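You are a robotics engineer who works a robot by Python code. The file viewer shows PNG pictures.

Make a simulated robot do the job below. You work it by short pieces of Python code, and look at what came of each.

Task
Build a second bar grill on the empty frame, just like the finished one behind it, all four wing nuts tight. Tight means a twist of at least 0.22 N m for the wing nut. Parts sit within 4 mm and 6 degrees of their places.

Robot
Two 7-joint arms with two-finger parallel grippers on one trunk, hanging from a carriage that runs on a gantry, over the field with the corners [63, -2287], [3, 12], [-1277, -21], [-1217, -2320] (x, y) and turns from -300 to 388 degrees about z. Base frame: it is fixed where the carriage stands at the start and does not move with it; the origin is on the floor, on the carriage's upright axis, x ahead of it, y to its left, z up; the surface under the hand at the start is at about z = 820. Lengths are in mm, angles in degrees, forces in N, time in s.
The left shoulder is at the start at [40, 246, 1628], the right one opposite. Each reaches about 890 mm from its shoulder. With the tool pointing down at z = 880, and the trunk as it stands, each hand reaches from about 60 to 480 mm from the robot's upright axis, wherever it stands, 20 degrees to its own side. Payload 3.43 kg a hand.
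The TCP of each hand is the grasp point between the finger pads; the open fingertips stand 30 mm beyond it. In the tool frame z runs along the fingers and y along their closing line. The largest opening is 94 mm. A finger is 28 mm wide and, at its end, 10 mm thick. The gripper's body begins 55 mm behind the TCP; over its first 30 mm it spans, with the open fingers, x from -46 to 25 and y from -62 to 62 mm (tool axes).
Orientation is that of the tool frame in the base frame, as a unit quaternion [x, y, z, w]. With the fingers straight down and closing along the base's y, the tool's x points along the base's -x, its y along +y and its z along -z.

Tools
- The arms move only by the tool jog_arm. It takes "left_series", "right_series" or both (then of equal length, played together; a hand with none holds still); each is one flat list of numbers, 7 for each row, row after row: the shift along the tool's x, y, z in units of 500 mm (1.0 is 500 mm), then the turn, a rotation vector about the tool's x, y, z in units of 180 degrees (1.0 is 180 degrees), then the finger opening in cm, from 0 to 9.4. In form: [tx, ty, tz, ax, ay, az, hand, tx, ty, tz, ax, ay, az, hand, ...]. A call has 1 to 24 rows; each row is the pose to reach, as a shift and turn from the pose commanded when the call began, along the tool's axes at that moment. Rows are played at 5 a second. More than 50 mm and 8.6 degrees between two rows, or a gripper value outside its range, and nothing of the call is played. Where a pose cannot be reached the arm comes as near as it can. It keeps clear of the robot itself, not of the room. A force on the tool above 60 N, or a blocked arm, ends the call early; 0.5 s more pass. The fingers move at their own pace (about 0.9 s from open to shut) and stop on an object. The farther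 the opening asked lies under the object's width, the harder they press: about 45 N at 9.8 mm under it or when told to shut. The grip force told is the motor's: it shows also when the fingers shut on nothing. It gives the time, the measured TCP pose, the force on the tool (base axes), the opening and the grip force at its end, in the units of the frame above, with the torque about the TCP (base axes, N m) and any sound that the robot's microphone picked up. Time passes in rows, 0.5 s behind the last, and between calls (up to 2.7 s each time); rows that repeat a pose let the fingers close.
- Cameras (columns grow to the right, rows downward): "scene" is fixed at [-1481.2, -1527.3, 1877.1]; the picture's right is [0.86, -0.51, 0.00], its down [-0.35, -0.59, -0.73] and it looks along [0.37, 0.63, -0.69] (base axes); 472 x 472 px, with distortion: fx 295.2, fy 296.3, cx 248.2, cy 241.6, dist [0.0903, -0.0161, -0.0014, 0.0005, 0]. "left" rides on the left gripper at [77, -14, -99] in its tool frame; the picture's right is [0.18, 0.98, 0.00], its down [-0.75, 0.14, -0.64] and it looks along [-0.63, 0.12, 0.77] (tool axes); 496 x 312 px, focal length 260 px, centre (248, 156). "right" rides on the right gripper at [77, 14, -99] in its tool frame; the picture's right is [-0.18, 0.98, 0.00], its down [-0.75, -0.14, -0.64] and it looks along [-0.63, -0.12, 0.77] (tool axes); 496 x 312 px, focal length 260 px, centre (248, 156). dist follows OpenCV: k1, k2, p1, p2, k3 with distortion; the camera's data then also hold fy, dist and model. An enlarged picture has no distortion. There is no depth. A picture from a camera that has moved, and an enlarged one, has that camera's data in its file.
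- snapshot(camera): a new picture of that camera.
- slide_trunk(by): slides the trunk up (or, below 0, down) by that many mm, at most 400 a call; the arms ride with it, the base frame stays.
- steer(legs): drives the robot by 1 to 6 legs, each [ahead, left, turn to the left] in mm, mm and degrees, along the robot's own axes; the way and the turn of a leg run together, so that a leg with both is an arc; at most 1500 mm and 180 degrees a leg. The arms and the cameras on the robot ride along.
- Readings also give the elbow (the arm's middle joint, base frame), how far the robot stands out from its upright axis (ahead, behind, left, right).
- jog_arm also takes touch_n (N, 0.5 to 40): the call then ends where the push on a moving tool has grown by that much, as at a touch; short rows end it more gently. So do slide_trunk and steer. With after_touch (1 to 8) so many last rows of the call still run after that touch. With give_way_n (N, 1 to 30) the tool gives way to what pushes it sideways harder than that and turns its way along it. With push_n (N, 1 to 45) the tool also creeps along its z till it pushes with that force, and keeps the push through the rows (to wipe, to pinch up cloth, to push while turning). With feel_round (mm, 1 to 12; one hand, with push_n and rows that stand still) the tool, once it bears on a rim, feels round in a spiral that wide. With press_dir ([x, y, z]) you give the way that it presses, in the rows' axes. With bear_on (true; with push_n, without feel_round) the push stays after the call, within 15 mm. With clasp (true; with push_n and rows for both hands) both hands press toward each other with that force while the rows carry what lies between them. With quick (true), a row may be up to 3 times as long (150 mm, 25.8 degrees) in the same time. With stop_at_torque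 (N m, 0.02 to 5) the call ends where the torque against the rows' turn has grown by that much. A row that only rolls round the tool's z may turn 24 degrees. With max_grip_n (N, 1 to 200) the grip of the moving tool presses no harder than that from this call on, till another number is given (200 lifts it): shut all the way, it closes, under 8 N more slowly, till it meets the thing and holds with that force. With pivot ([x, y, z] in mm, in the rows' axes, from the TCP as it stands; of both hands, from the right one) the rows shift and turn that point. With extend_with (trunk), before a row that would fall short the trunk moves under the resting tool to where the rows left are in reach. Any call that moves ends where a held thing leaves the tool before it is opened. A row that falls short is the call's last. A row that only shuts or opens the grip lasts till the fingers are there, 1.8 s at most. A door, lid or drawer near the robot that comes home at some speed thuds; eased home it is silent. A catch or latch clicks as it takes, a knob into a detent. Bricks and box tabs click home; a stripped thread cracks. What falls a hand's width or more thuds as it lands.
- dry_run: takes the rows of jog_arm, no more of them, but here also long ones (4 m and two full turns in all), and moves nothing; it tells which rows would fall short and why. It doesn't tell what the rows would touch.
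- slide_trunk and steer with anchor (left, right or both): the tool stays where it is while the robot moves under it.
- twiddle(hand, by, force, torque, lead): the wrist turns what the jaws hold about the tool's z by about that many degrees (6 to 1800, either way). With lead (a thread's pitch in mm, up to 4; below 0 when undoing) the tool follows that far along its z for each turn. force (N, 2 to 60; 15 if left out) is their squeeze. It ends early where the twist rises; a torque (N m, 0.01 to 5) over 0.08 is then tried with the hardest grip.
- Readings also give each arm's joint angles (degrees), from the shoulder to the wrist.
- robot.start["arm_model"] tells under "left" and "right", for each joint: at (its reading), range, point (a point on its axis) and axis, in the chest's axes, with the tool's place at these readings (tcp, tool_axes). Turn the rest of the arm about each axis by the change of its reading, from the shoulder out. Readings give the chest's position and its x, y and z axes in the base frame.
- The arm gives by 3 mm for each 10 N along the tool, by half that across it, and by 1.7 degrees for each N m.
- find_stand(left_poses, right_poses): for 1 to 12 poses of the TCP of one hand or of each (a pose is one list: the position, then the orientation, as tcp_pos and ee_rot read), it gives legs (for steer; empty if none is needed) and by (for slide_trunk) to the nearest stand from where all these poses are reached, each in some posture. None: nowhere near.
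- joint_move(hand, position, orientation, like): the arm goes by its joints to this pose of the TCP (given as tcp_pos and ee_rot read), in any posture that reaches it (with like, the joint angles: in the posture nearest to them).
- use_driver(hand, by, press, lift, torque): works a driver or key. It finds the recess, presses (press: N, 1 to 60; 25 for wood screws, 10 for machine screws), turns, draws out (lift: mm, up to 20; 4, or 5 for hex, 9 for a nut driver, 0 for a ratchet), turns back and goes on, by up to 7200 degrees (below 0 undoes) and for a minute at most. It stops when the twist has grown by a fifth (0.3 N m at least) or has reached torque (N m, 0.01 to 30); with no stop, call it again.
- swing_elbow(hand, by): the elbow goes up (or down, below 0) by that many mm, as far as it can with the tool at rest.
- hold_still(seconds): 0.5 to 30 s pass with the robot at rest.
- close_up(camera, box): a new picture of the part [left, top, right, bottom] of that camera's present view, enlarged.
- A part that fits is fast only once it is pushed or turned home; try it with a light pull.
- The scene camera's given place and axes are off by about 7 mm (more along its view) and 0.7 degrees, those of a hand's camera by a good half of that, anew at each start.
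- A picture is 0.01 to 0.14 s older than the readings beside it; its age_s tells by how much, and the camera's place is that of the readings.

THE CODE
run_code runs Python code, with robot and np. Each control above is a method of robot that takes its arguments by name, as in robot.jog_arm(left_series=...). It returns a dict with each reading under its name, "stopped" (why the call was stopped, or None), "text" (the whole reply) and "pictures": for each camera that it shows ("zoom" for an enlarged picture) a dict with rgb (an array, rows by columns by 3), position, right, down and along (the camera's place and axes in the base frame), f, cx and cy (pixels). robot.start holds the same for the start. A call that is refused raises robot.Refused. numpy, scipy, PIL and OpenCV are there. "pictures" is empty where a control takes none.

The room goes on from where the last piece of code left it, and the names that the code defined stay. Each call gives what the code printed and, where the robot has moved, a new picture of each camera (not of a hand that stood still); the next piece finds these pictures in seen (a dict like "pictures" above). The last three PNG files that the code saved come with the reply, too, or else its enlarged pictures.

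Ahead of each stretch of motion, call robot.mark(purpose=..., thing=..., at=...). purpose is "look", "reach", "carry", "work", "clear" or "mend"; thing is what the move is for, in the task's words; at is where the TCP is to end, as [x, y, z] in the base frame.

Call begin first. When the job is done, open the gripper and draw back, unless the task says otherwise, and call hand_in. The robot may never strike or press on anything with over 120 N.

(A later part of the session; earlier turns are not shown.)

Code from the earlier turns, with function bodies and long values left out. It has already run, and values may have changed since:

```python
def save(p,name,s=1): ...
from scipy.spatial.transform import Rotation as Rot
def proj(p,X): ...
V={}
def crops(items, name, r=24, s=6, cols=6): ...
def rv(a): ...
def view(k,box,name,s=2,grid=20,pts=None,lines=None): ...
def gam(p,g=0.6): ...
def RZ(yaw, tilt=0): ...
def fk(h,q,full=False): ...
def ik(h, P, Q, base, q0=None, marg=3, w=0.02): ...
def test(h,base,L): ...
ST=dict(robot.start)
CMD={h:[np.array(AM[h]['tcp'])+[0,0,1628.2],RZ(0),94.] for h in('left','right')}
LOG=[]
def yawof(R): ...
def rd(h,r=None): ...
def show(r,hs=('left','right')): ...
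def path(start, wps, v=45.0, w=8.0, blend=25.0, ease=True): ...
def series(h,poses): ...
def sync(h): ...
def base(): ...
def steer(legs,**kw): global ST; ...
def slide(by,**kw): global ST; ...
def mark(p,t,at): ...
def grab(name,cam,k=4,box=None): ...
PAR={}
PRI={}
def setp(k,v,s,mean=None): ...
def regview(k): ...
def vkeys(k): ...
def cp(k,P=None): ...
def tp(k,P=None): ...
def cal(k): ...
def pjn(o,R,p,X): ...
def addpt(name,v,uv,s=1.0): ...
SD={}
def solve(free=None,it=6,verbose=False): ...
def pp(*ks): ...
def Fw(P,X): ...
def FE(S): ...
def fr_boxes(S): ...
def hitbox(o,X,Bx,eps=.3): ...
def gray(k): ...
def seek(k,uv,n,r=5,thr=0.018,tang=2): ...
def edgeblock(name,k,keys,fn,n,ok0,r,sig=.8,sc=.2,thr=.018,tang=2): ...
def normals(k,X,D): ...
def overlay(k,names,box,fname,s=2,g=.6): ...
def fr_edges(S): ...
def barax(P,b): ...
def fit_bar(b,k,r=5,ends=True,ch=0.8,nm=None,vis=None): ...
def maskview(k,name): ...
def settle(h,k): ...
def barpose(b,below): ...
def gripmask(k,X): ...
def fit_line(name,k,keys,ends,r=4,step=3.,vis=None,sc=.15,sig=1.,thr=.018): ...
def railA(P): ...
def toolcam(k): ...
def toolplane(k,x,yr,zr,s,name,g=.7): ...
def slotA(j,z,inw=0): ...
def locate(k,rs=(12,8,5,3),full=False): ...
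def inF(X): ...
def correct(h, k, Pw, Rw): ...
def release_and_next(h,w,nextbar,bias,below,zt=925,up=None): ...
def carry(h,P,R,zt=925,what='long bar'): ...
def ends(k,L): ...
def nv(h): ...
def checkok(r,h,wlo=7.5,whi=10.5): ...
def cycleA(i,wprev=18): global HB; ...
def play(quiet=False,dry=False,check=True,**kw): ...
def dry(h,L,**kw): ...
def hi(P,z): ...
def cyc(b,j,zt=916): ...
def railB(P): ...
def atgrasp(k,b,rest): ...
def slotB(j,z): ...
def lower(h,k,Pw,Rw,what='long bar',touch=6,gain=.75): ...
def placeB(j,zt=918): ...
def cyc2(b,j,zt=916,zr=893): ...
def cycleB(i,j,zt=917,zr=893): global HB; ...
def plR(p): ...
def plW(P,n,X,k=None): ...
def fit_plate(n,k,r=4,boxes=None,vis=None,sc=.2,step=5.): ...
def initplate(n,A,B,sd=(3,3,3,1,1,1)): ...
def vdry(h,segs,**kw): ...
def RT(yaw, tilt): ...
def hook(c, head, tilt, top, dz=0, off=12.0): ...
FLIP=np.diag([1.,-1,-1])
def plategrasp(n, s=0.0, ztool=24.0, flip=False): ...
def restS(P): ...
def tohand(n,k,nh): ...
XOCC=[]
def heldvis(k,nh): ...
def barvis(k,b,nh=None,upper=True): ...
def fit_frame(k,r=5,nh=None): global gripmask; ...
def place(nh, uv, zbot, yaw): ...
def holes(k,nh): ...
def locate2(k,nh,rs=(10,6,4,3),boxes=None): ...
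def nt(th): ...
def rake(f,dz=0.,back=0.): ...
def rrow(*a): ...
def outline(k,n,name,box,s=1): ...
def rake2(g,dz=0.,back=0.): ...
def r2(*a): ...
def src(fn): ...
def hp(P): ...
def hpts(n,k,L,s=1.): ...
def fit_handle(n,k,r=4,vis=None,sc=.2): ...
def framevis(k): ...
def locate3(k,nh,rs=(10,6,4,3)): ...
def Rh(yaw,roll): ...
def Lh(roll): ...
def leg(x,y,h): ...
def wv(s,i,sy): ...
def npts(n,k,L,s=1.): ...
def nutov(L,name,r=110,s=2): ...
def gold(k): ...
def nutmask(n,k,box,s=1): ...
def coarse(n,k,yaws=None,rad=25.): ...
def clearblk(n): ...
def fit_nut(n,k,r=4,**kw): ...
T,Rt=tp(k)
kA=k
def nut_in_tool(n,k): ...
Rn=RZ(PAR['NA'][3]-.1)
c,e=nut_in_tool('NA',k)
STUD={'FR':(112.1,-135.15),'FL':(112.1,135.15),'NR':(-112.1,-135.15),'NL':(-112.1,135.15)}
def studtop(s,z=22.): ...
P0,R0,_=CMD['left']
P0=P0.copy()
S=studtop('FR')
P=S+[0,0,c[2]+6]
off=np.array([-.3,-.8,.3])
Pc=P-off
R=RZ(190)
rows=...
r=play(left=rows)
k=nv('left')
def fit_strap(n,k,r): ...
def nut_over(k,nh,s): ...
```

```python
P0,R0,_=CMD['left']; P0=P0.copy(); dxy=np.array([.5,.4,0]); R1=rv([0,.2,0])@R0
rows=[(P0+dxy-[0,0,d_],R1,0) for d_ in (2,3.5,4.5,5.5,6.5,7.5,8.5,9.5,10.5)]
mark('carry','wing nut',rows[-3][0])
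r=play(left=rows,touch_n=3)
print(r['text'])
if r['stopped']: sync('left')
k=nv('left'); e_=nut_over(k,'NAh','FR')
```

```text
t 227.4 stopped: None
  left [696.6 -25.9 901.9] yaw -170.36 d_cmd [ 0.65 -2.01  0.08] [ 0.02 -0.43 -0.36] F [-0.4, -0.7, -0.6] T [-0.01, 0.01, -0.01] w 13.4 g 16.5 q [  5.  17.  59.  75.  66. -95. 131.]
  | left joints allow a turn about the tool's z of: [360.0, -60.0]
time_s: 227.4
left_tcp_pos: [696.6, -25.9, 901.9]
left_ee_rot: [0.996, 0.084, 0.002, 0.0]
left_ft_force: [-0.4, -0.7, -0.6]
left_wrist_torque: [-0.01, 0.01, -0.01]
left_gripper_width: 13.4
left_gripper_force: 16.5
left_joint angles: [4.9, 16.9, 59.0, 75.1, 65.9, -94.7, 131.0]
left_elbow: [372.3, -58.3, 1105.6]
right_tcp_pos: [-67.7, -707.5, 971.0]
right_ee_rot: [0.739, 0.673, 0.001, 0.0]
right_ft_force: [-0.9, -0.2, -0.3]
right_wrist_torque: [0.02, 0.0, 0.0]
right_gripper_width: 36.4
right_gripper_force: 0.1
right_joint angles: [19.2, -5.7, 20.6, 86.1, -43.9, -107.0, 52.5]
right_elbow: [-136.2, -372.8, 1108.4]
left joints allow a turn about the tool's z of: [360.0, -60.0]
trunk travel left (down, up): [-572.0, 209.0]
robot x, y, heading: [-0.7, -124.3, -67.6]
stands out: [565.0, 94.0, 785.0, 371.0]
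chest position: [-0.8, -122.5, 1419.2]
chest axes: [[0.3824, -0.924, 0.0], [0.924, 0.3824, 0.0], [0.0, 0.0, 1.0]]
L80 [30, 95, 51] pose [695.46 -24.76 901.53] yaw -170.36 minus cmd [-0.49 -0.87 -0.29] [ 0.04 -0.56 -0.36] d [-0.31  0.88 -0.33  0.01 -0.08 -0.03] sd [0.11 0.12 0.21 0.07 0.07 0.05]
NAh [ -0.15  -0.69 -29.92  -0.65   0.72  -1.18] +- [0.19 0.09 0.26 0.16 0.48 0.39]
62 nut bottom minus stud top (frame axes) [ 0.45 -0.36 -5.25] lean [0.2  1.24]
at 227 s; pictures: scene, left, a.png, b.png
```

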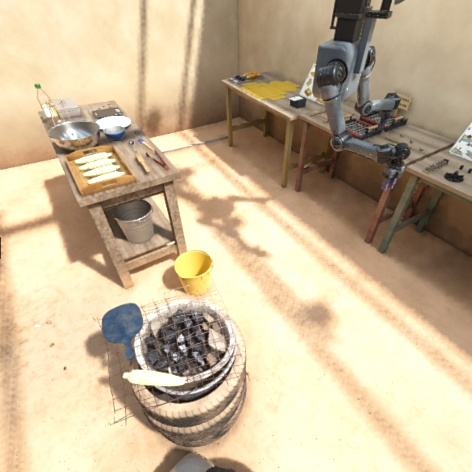

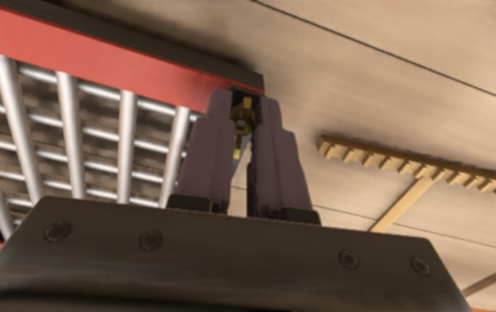

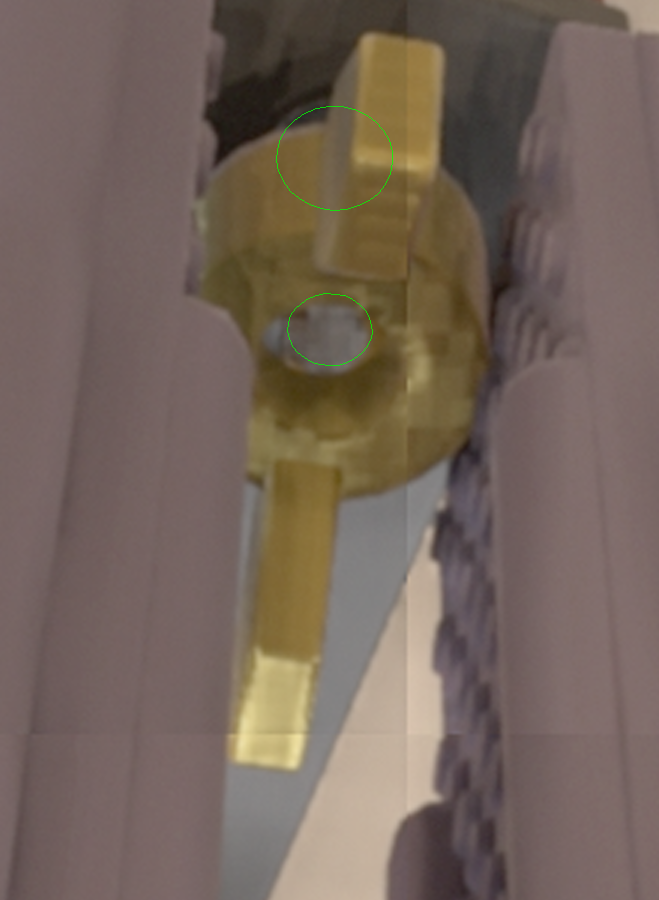

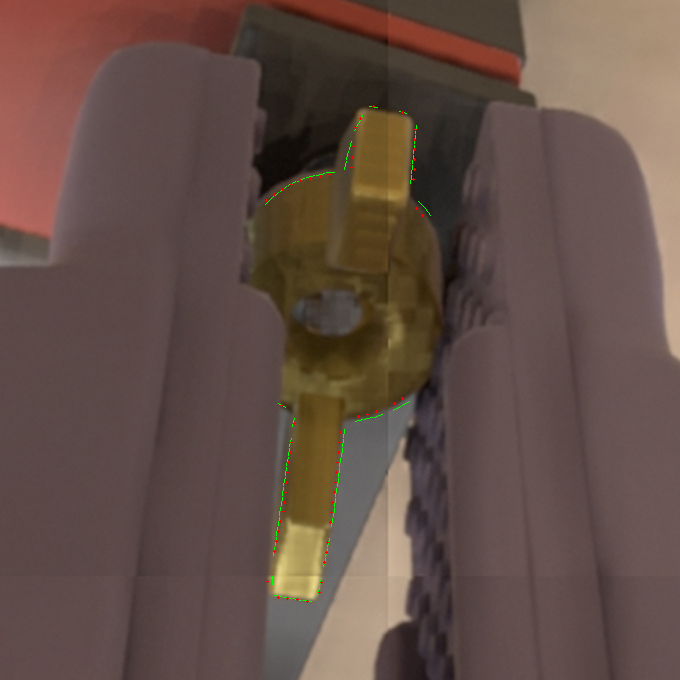

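```python
P0,R0,_=CMD['left']; P0=P0.copy(); dxy=np.array([-.2,.4,0])
rows=[(P0+dxy-[0,0,d_],R0,0) for d_ in (1,2,3,4,5,6,7,8,9,10)]
mark('carry','wing nut',rows[-3][0])
r=play(left=rows,touch_n=3)
if r['stopped']: sync('left')
k=nv('left'); e_=nut_over(k,'NAh','FR')
```

```text
t 229.1 stopped: stopped in row 6 (left hand): the force on the tool changed by as much as was asked; the commanded pose now lies on the row's line, as far along as the tool got
  left [695.7 -25.7 896.4] yaw -170.36 d_cmd [-0.05 -2.21  4.58] [ 0.02 -0.43 -0.36] F [-0.5, 0.9, -0.3] T [-0.01, 0.0, 0.0] w 13.4 g 17.2 q [  6.  17.  60.  75.  66. -94. 131.]
  | left joints allow a turn about the tool's z of: [360.0, -60.0] | stopped in row 6 (left hand): the force on the tool changed by as much as was asked; the commanded pose now lies on the row's line, as far along as the tool got
L81 [29, 88, 47] pose [695.18 -24.55 897.56] yaw -170.36 minus cmd [-0.52  1.15  1.16] [ 0.03 -0.09 -0.  ] d [-0.22  0.99 -0.22  0.02 -0.07 -0.04] sd [0.11 0.12 0.22 0.07 0.07 0.05]
NAh [ -0.04  -0.72 -29.97  -0.81   1.13  -1.25] +- [0.18 0.08 0.25 0.15 0.47 0.36]
65 nut bottom minus stud top (frame axes) [ 0.27 -0.16 -9.27] lean [0.64 1.35]
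at 229 s; pictures: scene, left, a.png, b.png
```

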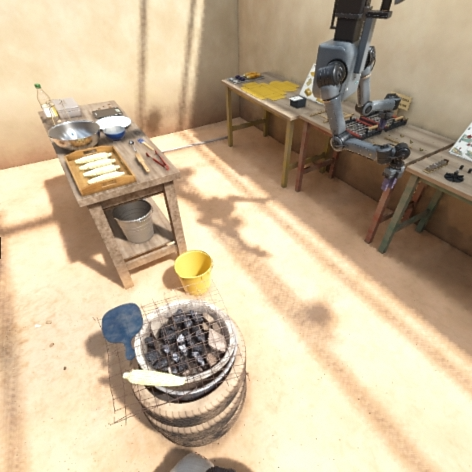

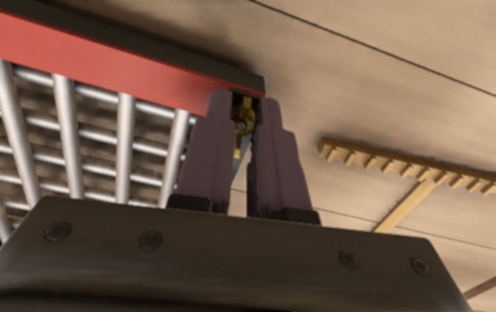

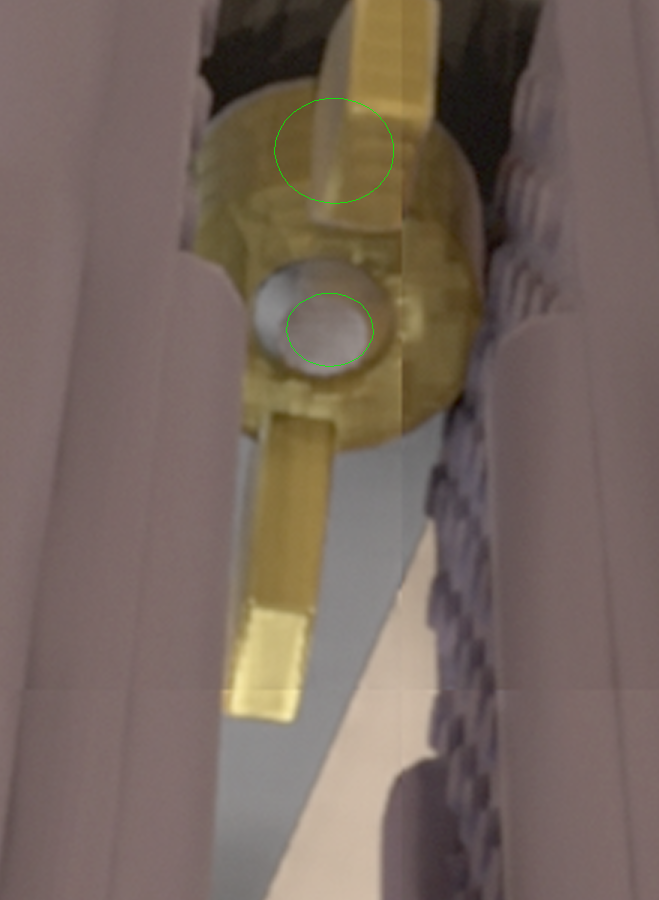

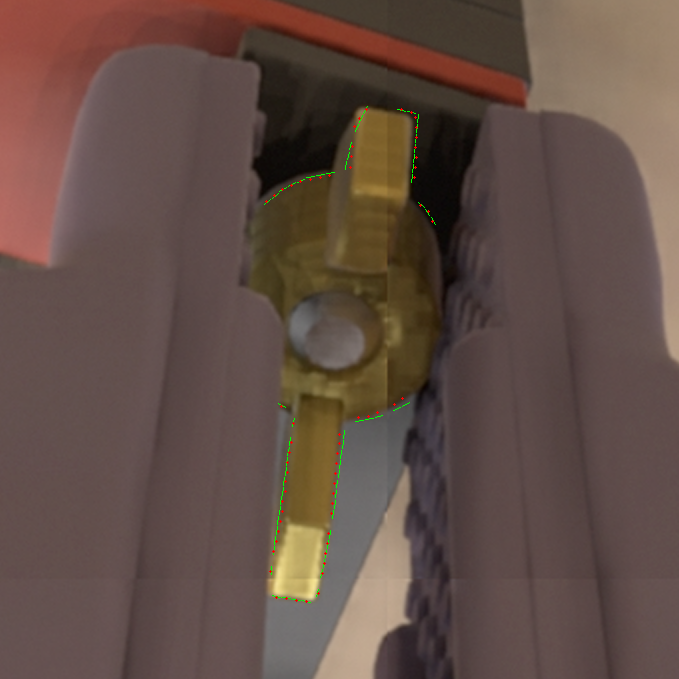

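```python
def rollrows(deg,opening,step=24.,dz=0.,ease=True):
    # deg>0: clockwise from above (about the tool's +z)
    P0,R0,_=CMD['left']; n=int(np.ceil(abs(deg)/step-1e-6)); st=np.ones(n)
    if ease and n>2:
        n=int(np.ceil(abs(deg)/step+1-1e-6)); st=np.ones(n); st[0]=st[-1]=.5
    t=np.cumsum(st)/st.sum()
    return [(P0+R0[:,2]*dz*a,R0@rv([0,0,deg*a]),opening) for a in t]
def series(h,poses):
    P0,R0,_=CMD[h]; out=[]
    for P,R,g in poses:
        out+=list(R0.T@(P-P0)/500)+list(Rot.from_matrix(R0.T@R).as_rotvec()/np.pi)+[min(max(g/10,0),9.4)]
    return [float(x) for x in out]
mark('work','wing nut',CMD['left'][0]-[0,0,6])
r=play(left=rollrows(178,0,step=16),push_n=3,stop_at_torque=.15)
sync('left'); print(r['text'][-300:])
k=nv('left'); e_=nut_over(k,'NAh','FR'); save(V[k],'c.png',.5)
```

```text
t 232.4 stopped: None
  left [695.6 -24.4 897.2] yaw 12.06 d_cmd [-0.1  1.3  0.8] [0.07 0.47 0.42] F [-1.8, 1.2, 1.2] T [0.03, 0.03, 0.05] w 12.9 g 16.9 q [  4.  10.  76.  83. -14. -94.  17.]
  | left joints allow a turn about the tool's z of: [250.0, -240.0]
urn about the tool's z of: [250.0, -240.0]
trunk travel left (down, up): [-572.0, 209.0]
robot x, y, heading: [-0.8, -124.3, -67.6]
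stands out: [565.0, 94.0, 734.0, 371.0]
chest position: [-1.1, -122.4, 1419.2]
chest axes: [[0.3824, -0.924, -0.0003], [0.924, 0.3824, -0.0002], [0.0003, -0.0002, 1.0]]
L82 [35, 66, 18] pose [695.28 -25.06 897.45] yaw 12.09 minus cmd [-0.32 -0.66  0.25] [-0.17 -0.01  0.03] d [-0.08 -0.41  0.31 -0.11  0.03 -0.02] sd [0.14 0.08 0.17 0.06 0.07 0.05]
NAh [  0.39  -0.14 -30.22   0.75  -0.03   0.06] +- [0.19 0.11 0.33 0.31 1.44 0.5 ]
33 nut bottom minus stud top (frame axes) [-0.4   0.06 -9.63] lean [0.25 0.14]
at 232 s; pictures: scene, left, a.png, b.png, c.png
```

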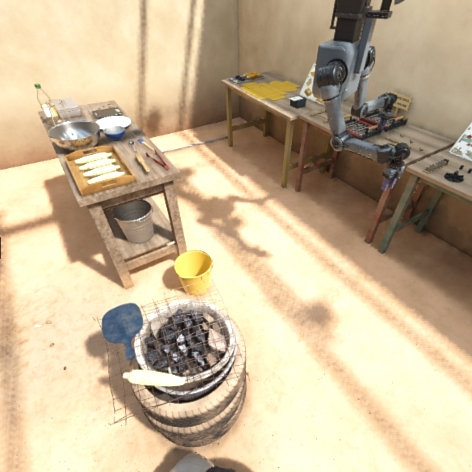

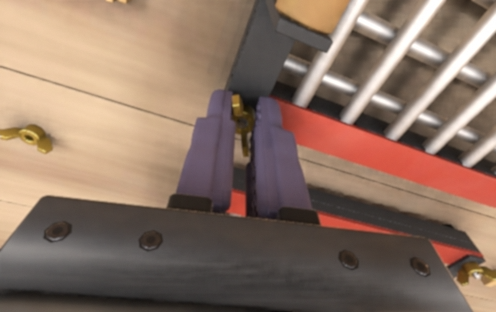

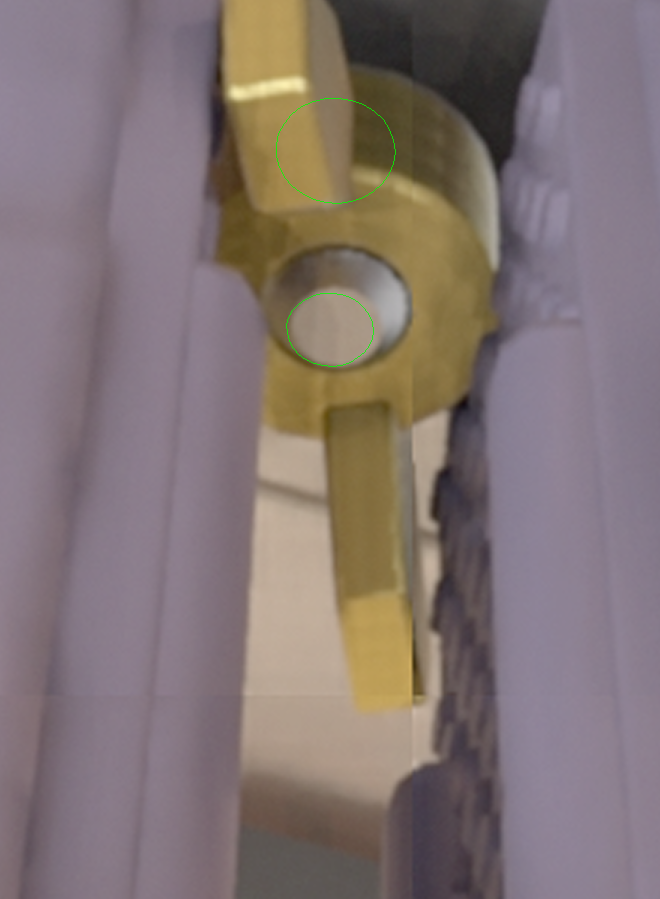

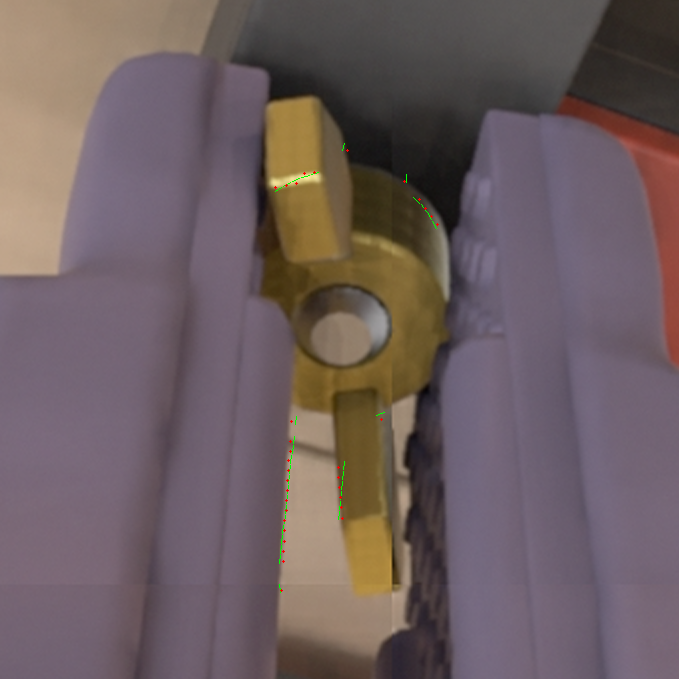

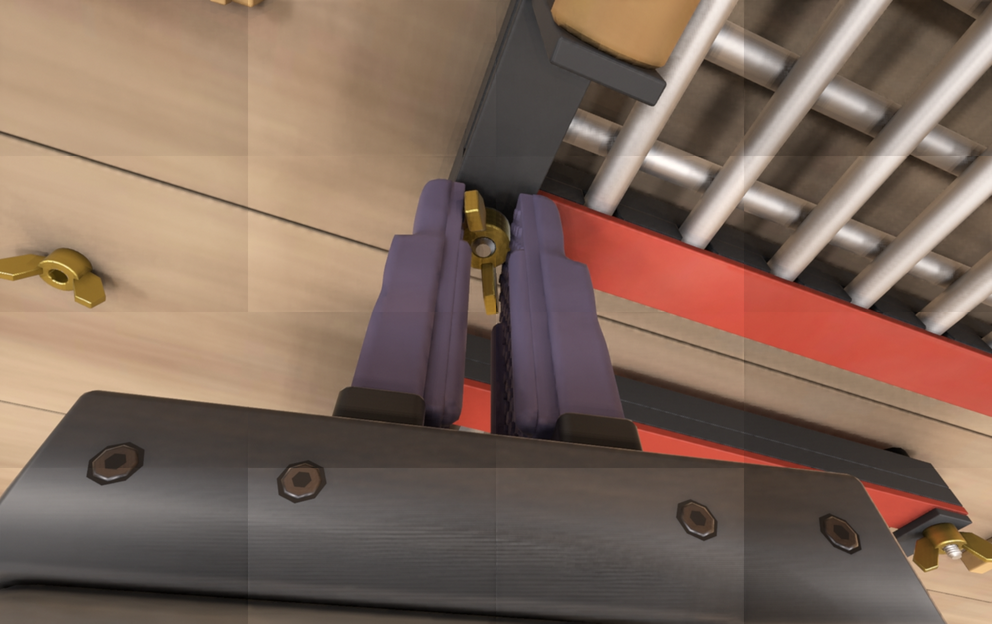

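```python
def rollser(deg,op,step=24.,dz=0.,pre=None,post=None,xy=(0,0)):
    # flat rows for a pure roll; deg>0 is clockwise from above; op in mm
    n=int(np.ceil(abs(deg)/step+1-1e-6)); st=np.ones(n); st[0]=st[-1]=.5; t=np.cumsum(st)/st.sum(); L=[]
    if pre is not None: L+=[0,0,0,0,0,0,pre/10]
    for a in t: L+=[xy[0]*a/500,xy[1]*a/500,dz*a/500,0,0,deg*a/180,op/10]
    if post is not None: L+=[xy[0]/500,xy[1]/500,dz/500,0,0,deg/180,post/10]
    return [float(x) for x in L]
def roll(deg,op,step=24.,dz=0.,pre=None,post=None,xy=(0,0),**kw):
    global ST
    L=rollser(deg,op,step,dz,pre,post,xy); t=robot.dry_run(left_series=L)['text']; assert t.strip().startswith('every row'),t
    r=robot.jog_arm(left_series=L,**kw); ST=r; sync('left'); CMD['left'][2]=op if post is None else post
    LOG.append({k:v for k,v in r.items() if k!='pictures'}); show(r,['left']); return r
def nut_on(k,s,n,yaw0=None):
    locate2(k,None,rs=(8,5,3)); S=studtop(s); z0=PAR[n][2] if n in PAR else S[2]-9.6
    setp(n,[S[0],S[1],z0,0 if yaw0 is None else yaw0,0,0],[.6,.6,3,30,.3,.3]); clearblk(n)
    o,Rk=cp(k); u=proj(cal(k),S); box=np.array([u[0]-200,u[1]-200,u[0]+200,u[1]+200]).astype(int); G=np.pad(gold(k),400)[box[1]+400:box[3]+400,box[0]+400:box[2]+400]; best=None
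    for y in (np.arange(0,180,4.) if yaw0 is None else yaw0+np.arange(-32,33,3.)):
        for z in z0+np.arange(-3,1.6,.75):
            PAR[n][2:4]=z,y; v=(nutmask(n,k,box)*(G-.3)).sum()
            if best is None or v>best[0]: best=(v,z,y)
    PAR[n][2:4]=best[1:]; PRI[n][0][2:4]=best[1:]
    for r_ in(8,5,3): c=fit_nut(n,k,r_); solve(free=[n])
    T,R=tp(k); e=inF(PAR[n][:3])-[*STUD[s],22]
    print(' ',n,c,'bottom minus stud top',e,'+-',SD[n][:3],'yaw %.1f'%PAR[n][3],'lag %.1f'%((PAR[n][3]-yawof(R)+90)%180-90),'in tool',R.T@(PAR[n][:3]-T)); return e
e_=nut_on(k,'FR','N1',32)
r=roll(185,0,dz=.5,stop_at_torque=.12)
k=nv('left'); e_=nut_on(k,'FR','N1',yawof(CMD['left'][1])+20); nutov([('N1',k)],'b',r=190,s=2)
```

```text
L82 [35, 65, 18] pose [695.28 -25.06 897.44] yaw 12.09 minus cmd [-0.32 -0.66  0.24] [-0.17 -0.01  0.03] d [-0.08 -0.42  0.31 -0.11  0.03 -0.02] sd [0.14 0.08 0.17 0.06 0.07 0.05]
  N1 45 bottom minus stud top [ -0.24   0.12 -10.46] +- [0.25 0.13 0.43] yaw 31.6 lag 19.5 in tool [ 0.21  0.18 31.04]
t 234.6 stopped: None
  left [695.2 -24.6 896.7] yaw -173.12 d_cmd [0. 0. 0.] [0. 0. 0.] F [-2.3, 0.1, 0.9] T [-0.01, 0.06, 0.0] w 12.9 g 16.5 q [   5.   18.   84.   73.  -68.  -94. -121.]
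  | left joints allow a turn about the tool's z of: [60.0, -360.0]
L83 [29, 83, 40] pose [694.16 -24.55 896.14] yaw -173.07 minus cmd [-1.04  0.05 -0.56] [ 0.09 -0.03  0.04] d [-1.16 -0.33 -0.21  0.   -0.01  0.08] sd [0.12 0.13 0.23 0.07 0.07 0.05]
  N1 45 bottom minus stud top [ -0.45   0.5  -11.4 ] +- [0.32 0.13 0.49] yaw -155.3 lag 17.8 in tool [ 0.56  0.28 30.68]
at 235 s; pictures: scene, left, b.png
```

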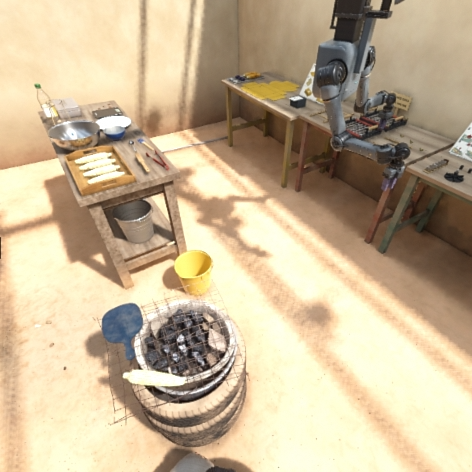

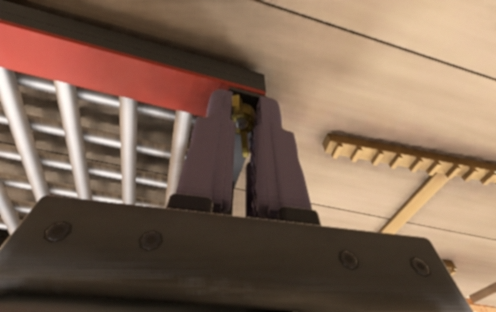

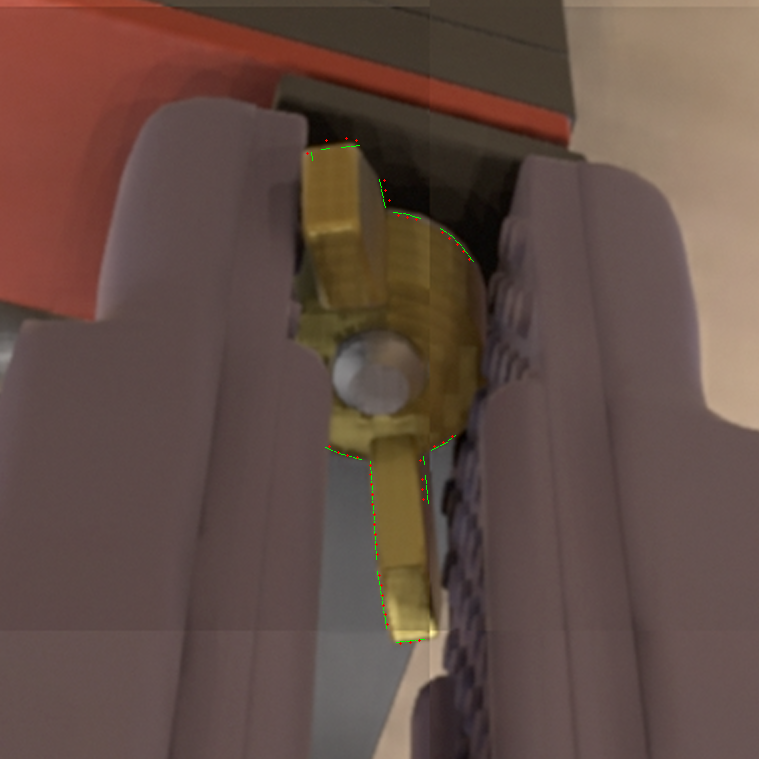

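```python
r=roll(-360,43,pre=43,post=0); checkok(r,'left',11,16)
kb=nv('left')
r=roll(360,0,dz=1.,stop_at_torque=.1)
k=nv('left')
it=[(kk,*proj(cal(kk),studtop('FR',20)),kk) for kk in('L81','L83',kb,k)]
e_=nut_on(k,'FR','N1',yawof(CMD['left'][1])+20)
crops([(gam(V[a],.6),u,v,l) for a,u,v,l in it],'a',r=70,s=3,cols=4)
```

```text
t 241.3 stopped: None
  left [697.  -24.5 896.1] yaw -173.00 d_cmd [0. 0. 0.] [0. 0. 0.] F [0.7, 0.4, -0.3] T [-0.02, -0.02, -0.02] w 12.9 g 19.4 q [  7.  18.  60.  72.  71. -93. 122.]
  | left joints allow a turn about the tool's z of: [360.0, -60.0]
t 244.9 stopped: None
  left [696.8 -25.1 894.5] yaw -173.00 d_cmd [0. 0. 0.] [0. 0. 0.] F [0.0, 3.2, 0.1] T [-0.04, -0.06, -0.01] w 12.8 g 19.5 q [   4.   18.   83.   73.  -69.  -93. -120.]
  | left joints allow a turn about the tool's z of: [70.0, -360.0]
L85 [29, 77, 38] pose [695.42 -24.25 894.51] yaw -173.05 minus cmd [-1.38  0.85  0.01] [ 0.01 -0.05 -0.05] d [-0.79  0.49  0.1   0.03 -0.01 -0.03] sd [0.12 0.13 0.23 0.07 0.07 0.05]
  N1 42 bottom minus stud top [ -0.97   0.32 -13.31] +- [0.31 0.12 0.48] yaw -156.7 lag 16.4 in tool [-1.4   0.51 30.95]
at 245 s; pictures: scene, a.png
```

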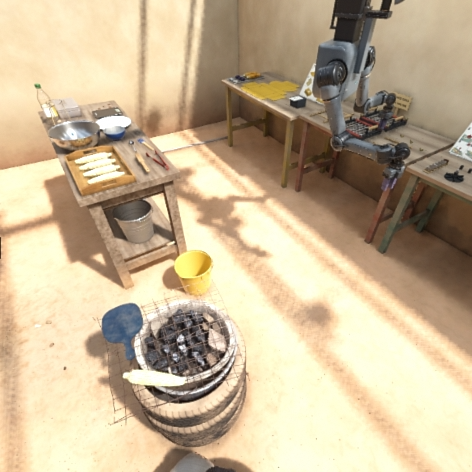

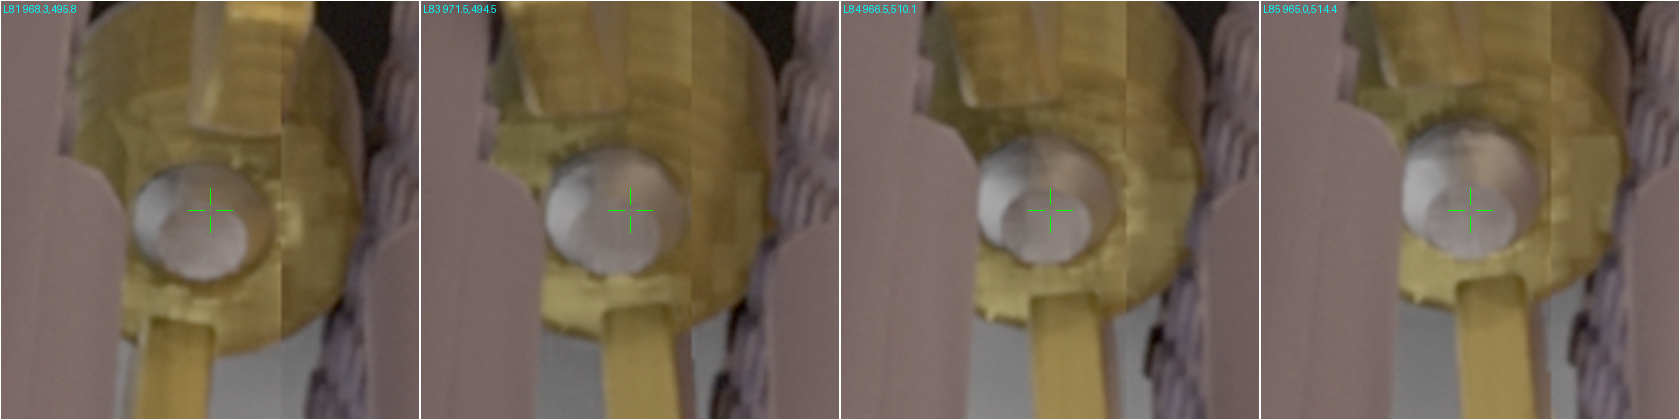

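```python
for i in range(2):
    r=roll(-360,43,pre=43,post=0,dz=-1.3 if i==0 else 0); checkok(r,'left',11,16)
    r=roll(360,0,dz=1.,stop_at_torque=.1,step=24 if i==0 else 20)
    k=nv('left'); locate2(k,None,rs=(8,5,3)); it.append((k,*proj(cal(k),studtop('FR',20)),k))
    if r['stopped']: break
crops([(gam(V[a],.6),u,v,l) for a,u,v,l in it[-3:]],'a',r=70,s=3,cols=4)
```

```text
t 251.4 stopped: None
  left [696.  -26.3 897.4] yaw -173.00 d_cmd [0. 0. 0.] [0. 0. 0.] F [-1.2, 3.2, 1.0] T [-0.01, 0.01, -0.03] w 12.8 g 19.5 q [  6.  18.  59.  72.  70. -93. 123.]
  | left joints allow a turn about the tool's z of: [360.0, -60.0]
t 255.2 stopped: None
  left [695.5 -25.2 895.4] yaw -173.12 d_cmd [0. 0. 0.] [0. 0. 0.] F [-2.4, 0.7, 1.3] T [-0.05, -0.02, 0.02] w 12.8 g 19.1 q [   5.   18.   83.   73.  -69.  -93. -121.]
  | left joints allow a turn about the tool's z of: [60.0, -360.0]
L86 [32, 77, 34] pose [694.95 -24.58 895.4 ] yaw -173.08 minus cmd [-0.55  0.62  0.  ] [-0.08  0.01  0.04] d [-0.43 -0.02 -0.43 -0.05 -0.03  0.  ] sd [0.12 0.13 0.23 0.07 0.07 0.05]
t 261.5 stopped: None
  left [696.7 -25.  895.4] yaw -172.78 d_cmd [0. 0. 0.] [0. 0. 0.] F [1.2, 1.7, 0.7] T [-0.07, 0.03, -0.01] w 12.9 g 20.7 q [  7.  18.  60.  72.  71. -92. 123.]
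  | left joints allow a turn about the tool's z of: [360.0, -60.0]
t 265.8 stopped: None
  left [696.7 -25.6 893.3] yaw -173.46 d_cmd [0. 0. 0.] [0. 0. 0.] F [0.8, 2.9, 0.4] T [-0.04, 0.02, 0.04] w 12.8 g 20.4 q [   4.   18.   83.   73.  -69.  -92. -120.]
  | left joints allow a turn about the tool's z of: [70.0, -360.0]
L87 [29, 72, 38] pose [695.21 -24.38 893.54] yaw -173.40 minus cmd [-1.49  1.22  0.24] [ 0.08 -0.07  0.07] d [-0.91  0.57 -0.26  0.02 -0.04  0.02] sd [0.12 0.13 0.23 0.07 0.07 0.05]
at 266 s; pictures: scene, a.png
```

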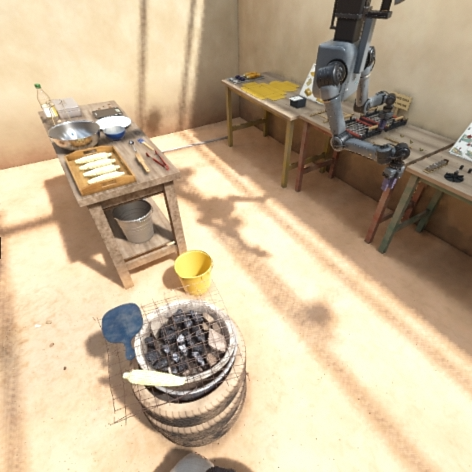

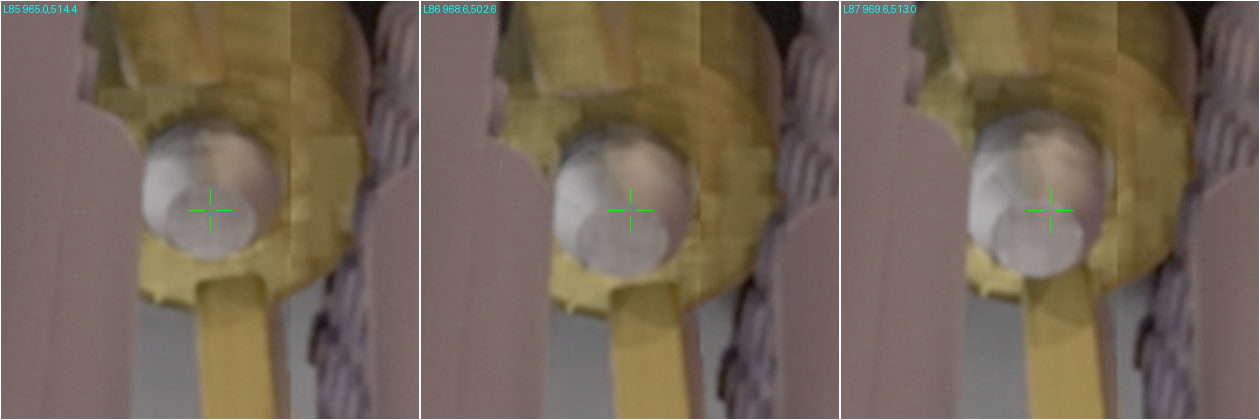

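```python
r=roll(-360,43,pre=43,post=0,dz=-1.3); checkok(r,'left',11,16)
r=roll(360,0,dz=1.,stop_at_torque=.1,step=16)
k=nv('left'); locate2(k,None,rs=(8,5,3)); it.append((k,*proj(cal(k),studtop('FR',20)),k))
crops([(gam(V[a],.6),u,v,l) for a,u,v,l in it[-3:]],'a',r=70,s=3,cols=4)
```

```text
t 272.5 stopped: None
  left [696.1 -25.1 894.3] yaw -173.12 d_cmd [0. 0. 0.] [0. 0. 0.] F [-0.6, 2.1, 0.1] T [-0.01, -0.05, 0.01] w 12.8 g 19.6 q [  7.  18.  59.  73.  71. -93. 123.]
  | left joints allow a turn about the tool's z of: [360.0, -60.0]
t 273.6 stopped: stopped in row 3 (left hand): the torque grew by the amount asked; the commanded pose is now the measured one
  left [696.  -25.3 894.3] yaw 165.75 d_cmd [0. 0. 0.] [0. 0. 0.] F [-1.5, 1.5, 0.9] T [0.03, 0.09, -0.1] w 12.8 g 19.6 q [  5.  16.  60.  75.  62. -94. 110.]
  | left joints allow a turn about the tool's z of: [360.0, -80.0] | stopped in row 3 (left hand): the torque grew by the amount asked; the commanded pose is now the measured one
L88 [32, 53, 18] pose [695.04 -24.07 894.99] yaw 165.73 minus cmd [-0.96  1.23  0.69] [-0.    0.09 -0.02] d [-0.52  0.25  0.33  0.03  0.02 -0.05] sd [0.14 0.2  0.26 0.06 0.08 0.05]
at 274 s; pictures: scene, left, a.png
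```

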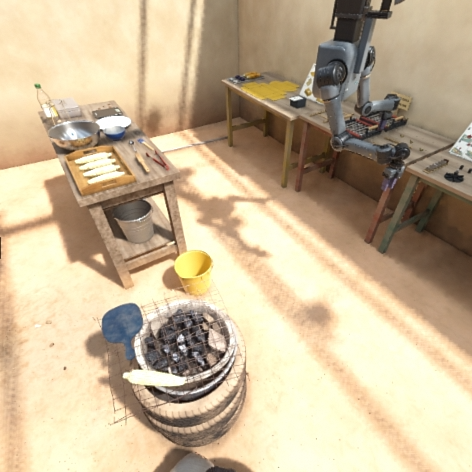

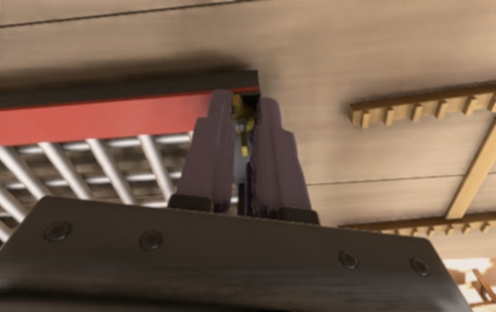

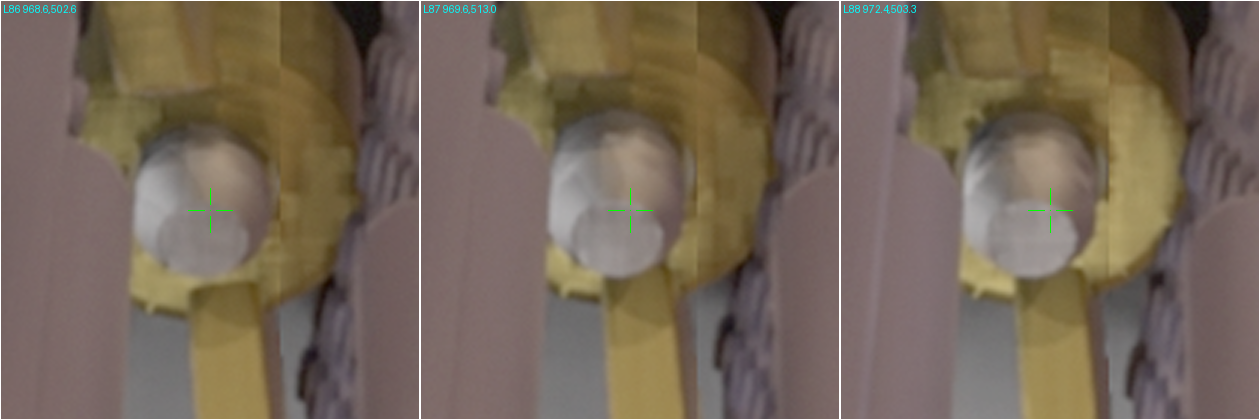

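```python
def turn(deg,step=3.,still=3,dz=0.,**kw):
    global ST
    n=int(np.ceil(abs(deg)/step)); L=[]
    for a in list(np.arange(1,n+1)/n)+[1]*still: L+=[0,0,dz*a/500,0,0,deg*a/180,0]
    r=robot.jog_arm(left_series=[float(x) for x in L],**kw); ST=r; sync('left'); show(r,['left']); return r
r=turn(12,stop_at_torque=.4); print({k:v for k,v in r.items() if 'mean' in k})
```

```text
t 275.5 stopped: None
  left [695.9 -25.4 894.3] yaw 154.35 d_cmd [0. 0. 0.] [0. 0. 0.] F [2.3, 1.7, 0.7] T [0.03, 0.02, 0.09] w 12.8 g 19.8 q [  5.  15.  61.  77.  57. -94. 103.]
  | left joints allow a turn about the tool's z of: [360.0, -90.0]
{'left_mean force': [3.08, 2.27, -0.17], 'right_mean force': [-0.31, 0.21, -0.1]}
at 276 s; pictures: scene, left
```

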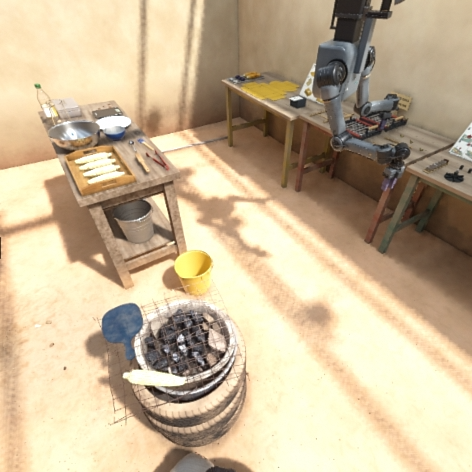

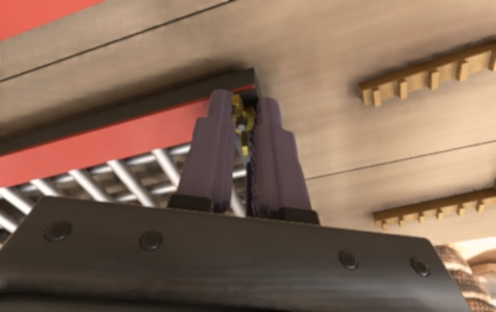

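```python
r=roll(160,0,dz=.45,stop_at_torque=.12,step=8)
k=nv('left'); locate2(k,None,rs=(8,5,3)); it.append((k,*proj(cal(k),studtop('FR',20)),k))
crops([(gam(V[a],.6),u,v,l) for a,u,v,l in it[-3:]],'a',r=90,s=3,cols=4)
```

```text
t 276.5 stopped: stopped in row 3 (left hand): the torque grew by the amount asked; the commanded pose is now the measured one
  left [696.1 -25.5 894.3] yaw 148.68 d_cmd [0. 0. 0.] [0. 0. 0.] F [-0.1, 1.0, -0.1] T [-0.03, 0.02, -0.17] w 12.8 g 19.4 q [  4.  15.  61.  77.  54. -94. 100.]
  | left joints allow a turn about the tool's z of: [360.0, -100.0] | stopped in row 3 (left hand): the torque grew by the amount asked; the commanded pose is now the measured one
L89 [51, 23, 7] pose [695.45 -25.16 895.79] yaw 148.57 minus cmd [-0.65  0.34  1.49] [ 0.06  0.03 -0.11] d [-0.6   0.63  0.55  0.02  0.03 -0.08] sd [0.13 0.12 0.24 0.07 0.08 0.04]
at 276 s; pictures: scene, left, a.png
```

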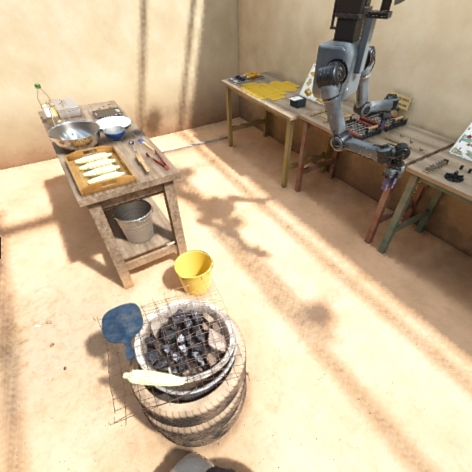

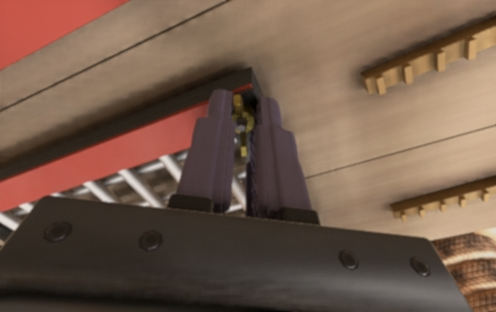

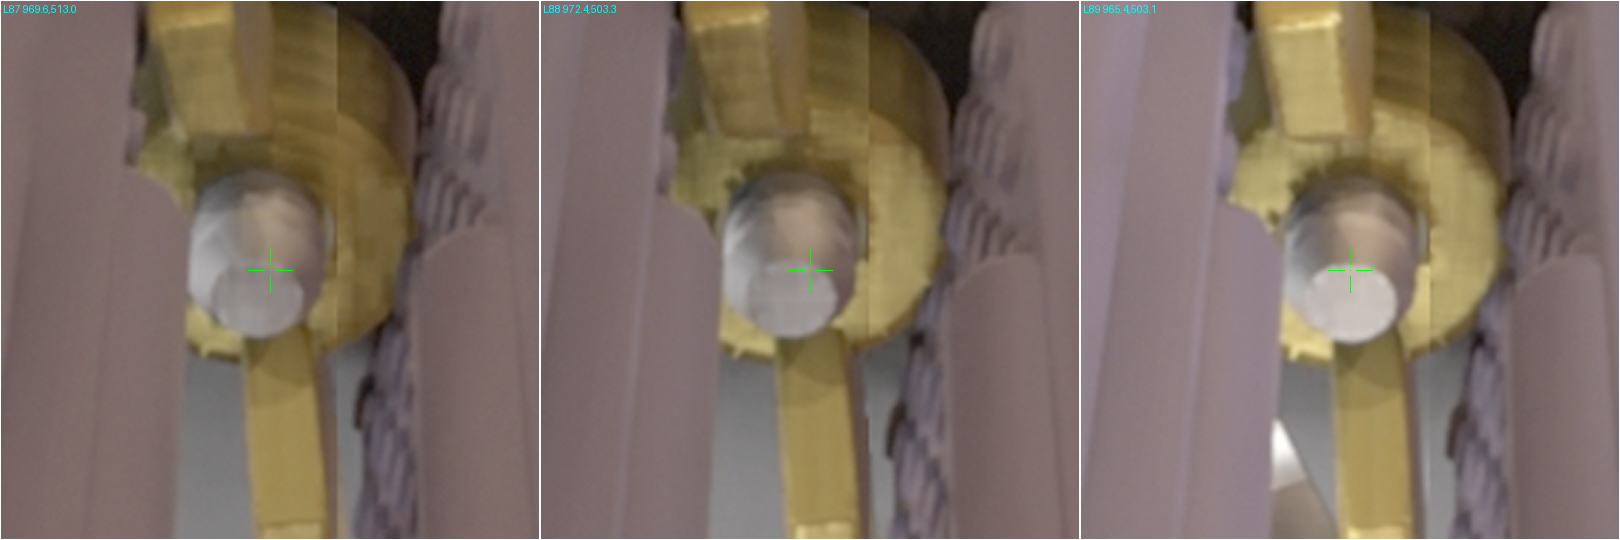

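```python
r=turn(3,step=1.5,still=0); t0=r['left_wrist_torque'][2]; y0=yawof(CMD['left'][1])
r=turn(44,step=2.,still=0,stop_at_torque=float(np.clip(.33-t0,.08,.36)))
print(t0,y0-yawof(CMD['left'][1])); print(r['text'][-400:])
```

```text
t 277.4 stopped: None
  left [696.  -25.5 894.3] yaw 146.39 d_cmd [0. 0. 0.] [0. 0. 0.] F [0.7, 2.8, 0.5] T [-0.01, 0.0, 0.13] w 12.8 g 19.9 q [  4.  15.  61.  78.  53. -94.  98.]
  | left joints allow a turn about the tool's z of: [360.0, -100.0]
t 280.4 stopped: stopped in row 6 (left hand): the torque grew by the amount asked; the commanded pose is now the measured one
  left [695.9 -25.4 894.3] yaw 136.42 d_cmd [0. 0. 0.] [0. 0. 0.] F [0.0, 0.2, 0.6] T [0.04, 0.15, 0.08] w 12.9 g 20.0 q [  4.  14.  62.  78.  49. -94.  92.]
  | left joints allow a turn about the tool's z of: [360.0, -110.0] | stopped in row 6 (left hand): the torque grew by the amount asked; the commanded pose is now the measured one
0.13 9.974460059820188
w a turn about the tool's z of: [360.0, -110.0]
trunk travel left (down, up): [-571.0, 210.0]
robot x, y, heading: [-0.7, -124.3, -67.6]
stands out: [565.0, 94.0, 750.0, 371.0]
chest position: [-1.2, -122.8, 1417.9]
chest axes: [[0.3824, -0.924, 0.0], [0.924, 0.3824, 0.0], [0.0, 0.0, 1.0]]
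stopped in row 6 (left hand): the torque grew by the amount asked; the commanded pose is now the measured one
at 280 s; pictures: scene, left
```

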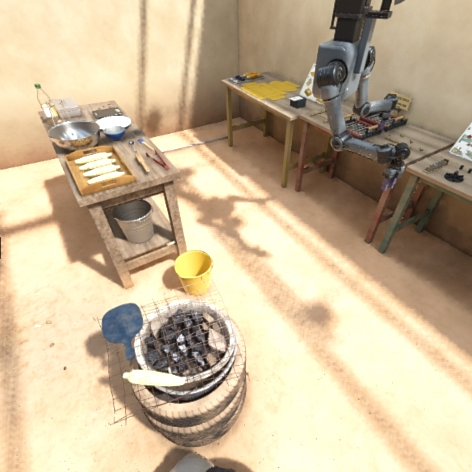

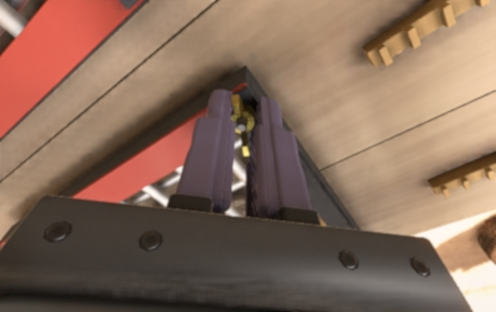

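```python
r=turn(4,step=1.,still=0,stop_at_torque=.45)
k=nv('left'); e_=nut_on(k,'FR','N1',yawof(CMD['left'][1])+18); nutov([('N1',k)],'b',r=190,s=2)
```

```text
t 281.7 stopped: None
  left [695.8 -25.3 894.2] yaw 133.08 d_cmd [0. 0. 0.] [0. 0. 0.] F [-0.1, 0.2, 0.5] T [-0.11, -0.19, 0.27] w 13.0 g 20.8 q [  4.  14.  63.  79.  47. -94.  90.]
  | left joints allow a turn about the tool's z of: [360.0, -120.0]
L90 [90, 3, 3] pose [694.84 -24.75 894.28] yaw 133.12 minus cmd [-0.96  0.55  0.08] [0.07 0.01 0.04] d [-0.81  0.36  0.29  0.01  0.04  0.03] sd [0.14 0.13 0.34 0.07 0.07 0.03]
  N1 50 bottom minus stud top [  0.16  -0.32 -13.88] +- [0.25 0.19 0.51] yaw 153.4 lag 20.3 in tool [ 0.62  0.08 31.31]
at 282 s; pictures: scene, left, b.png
```

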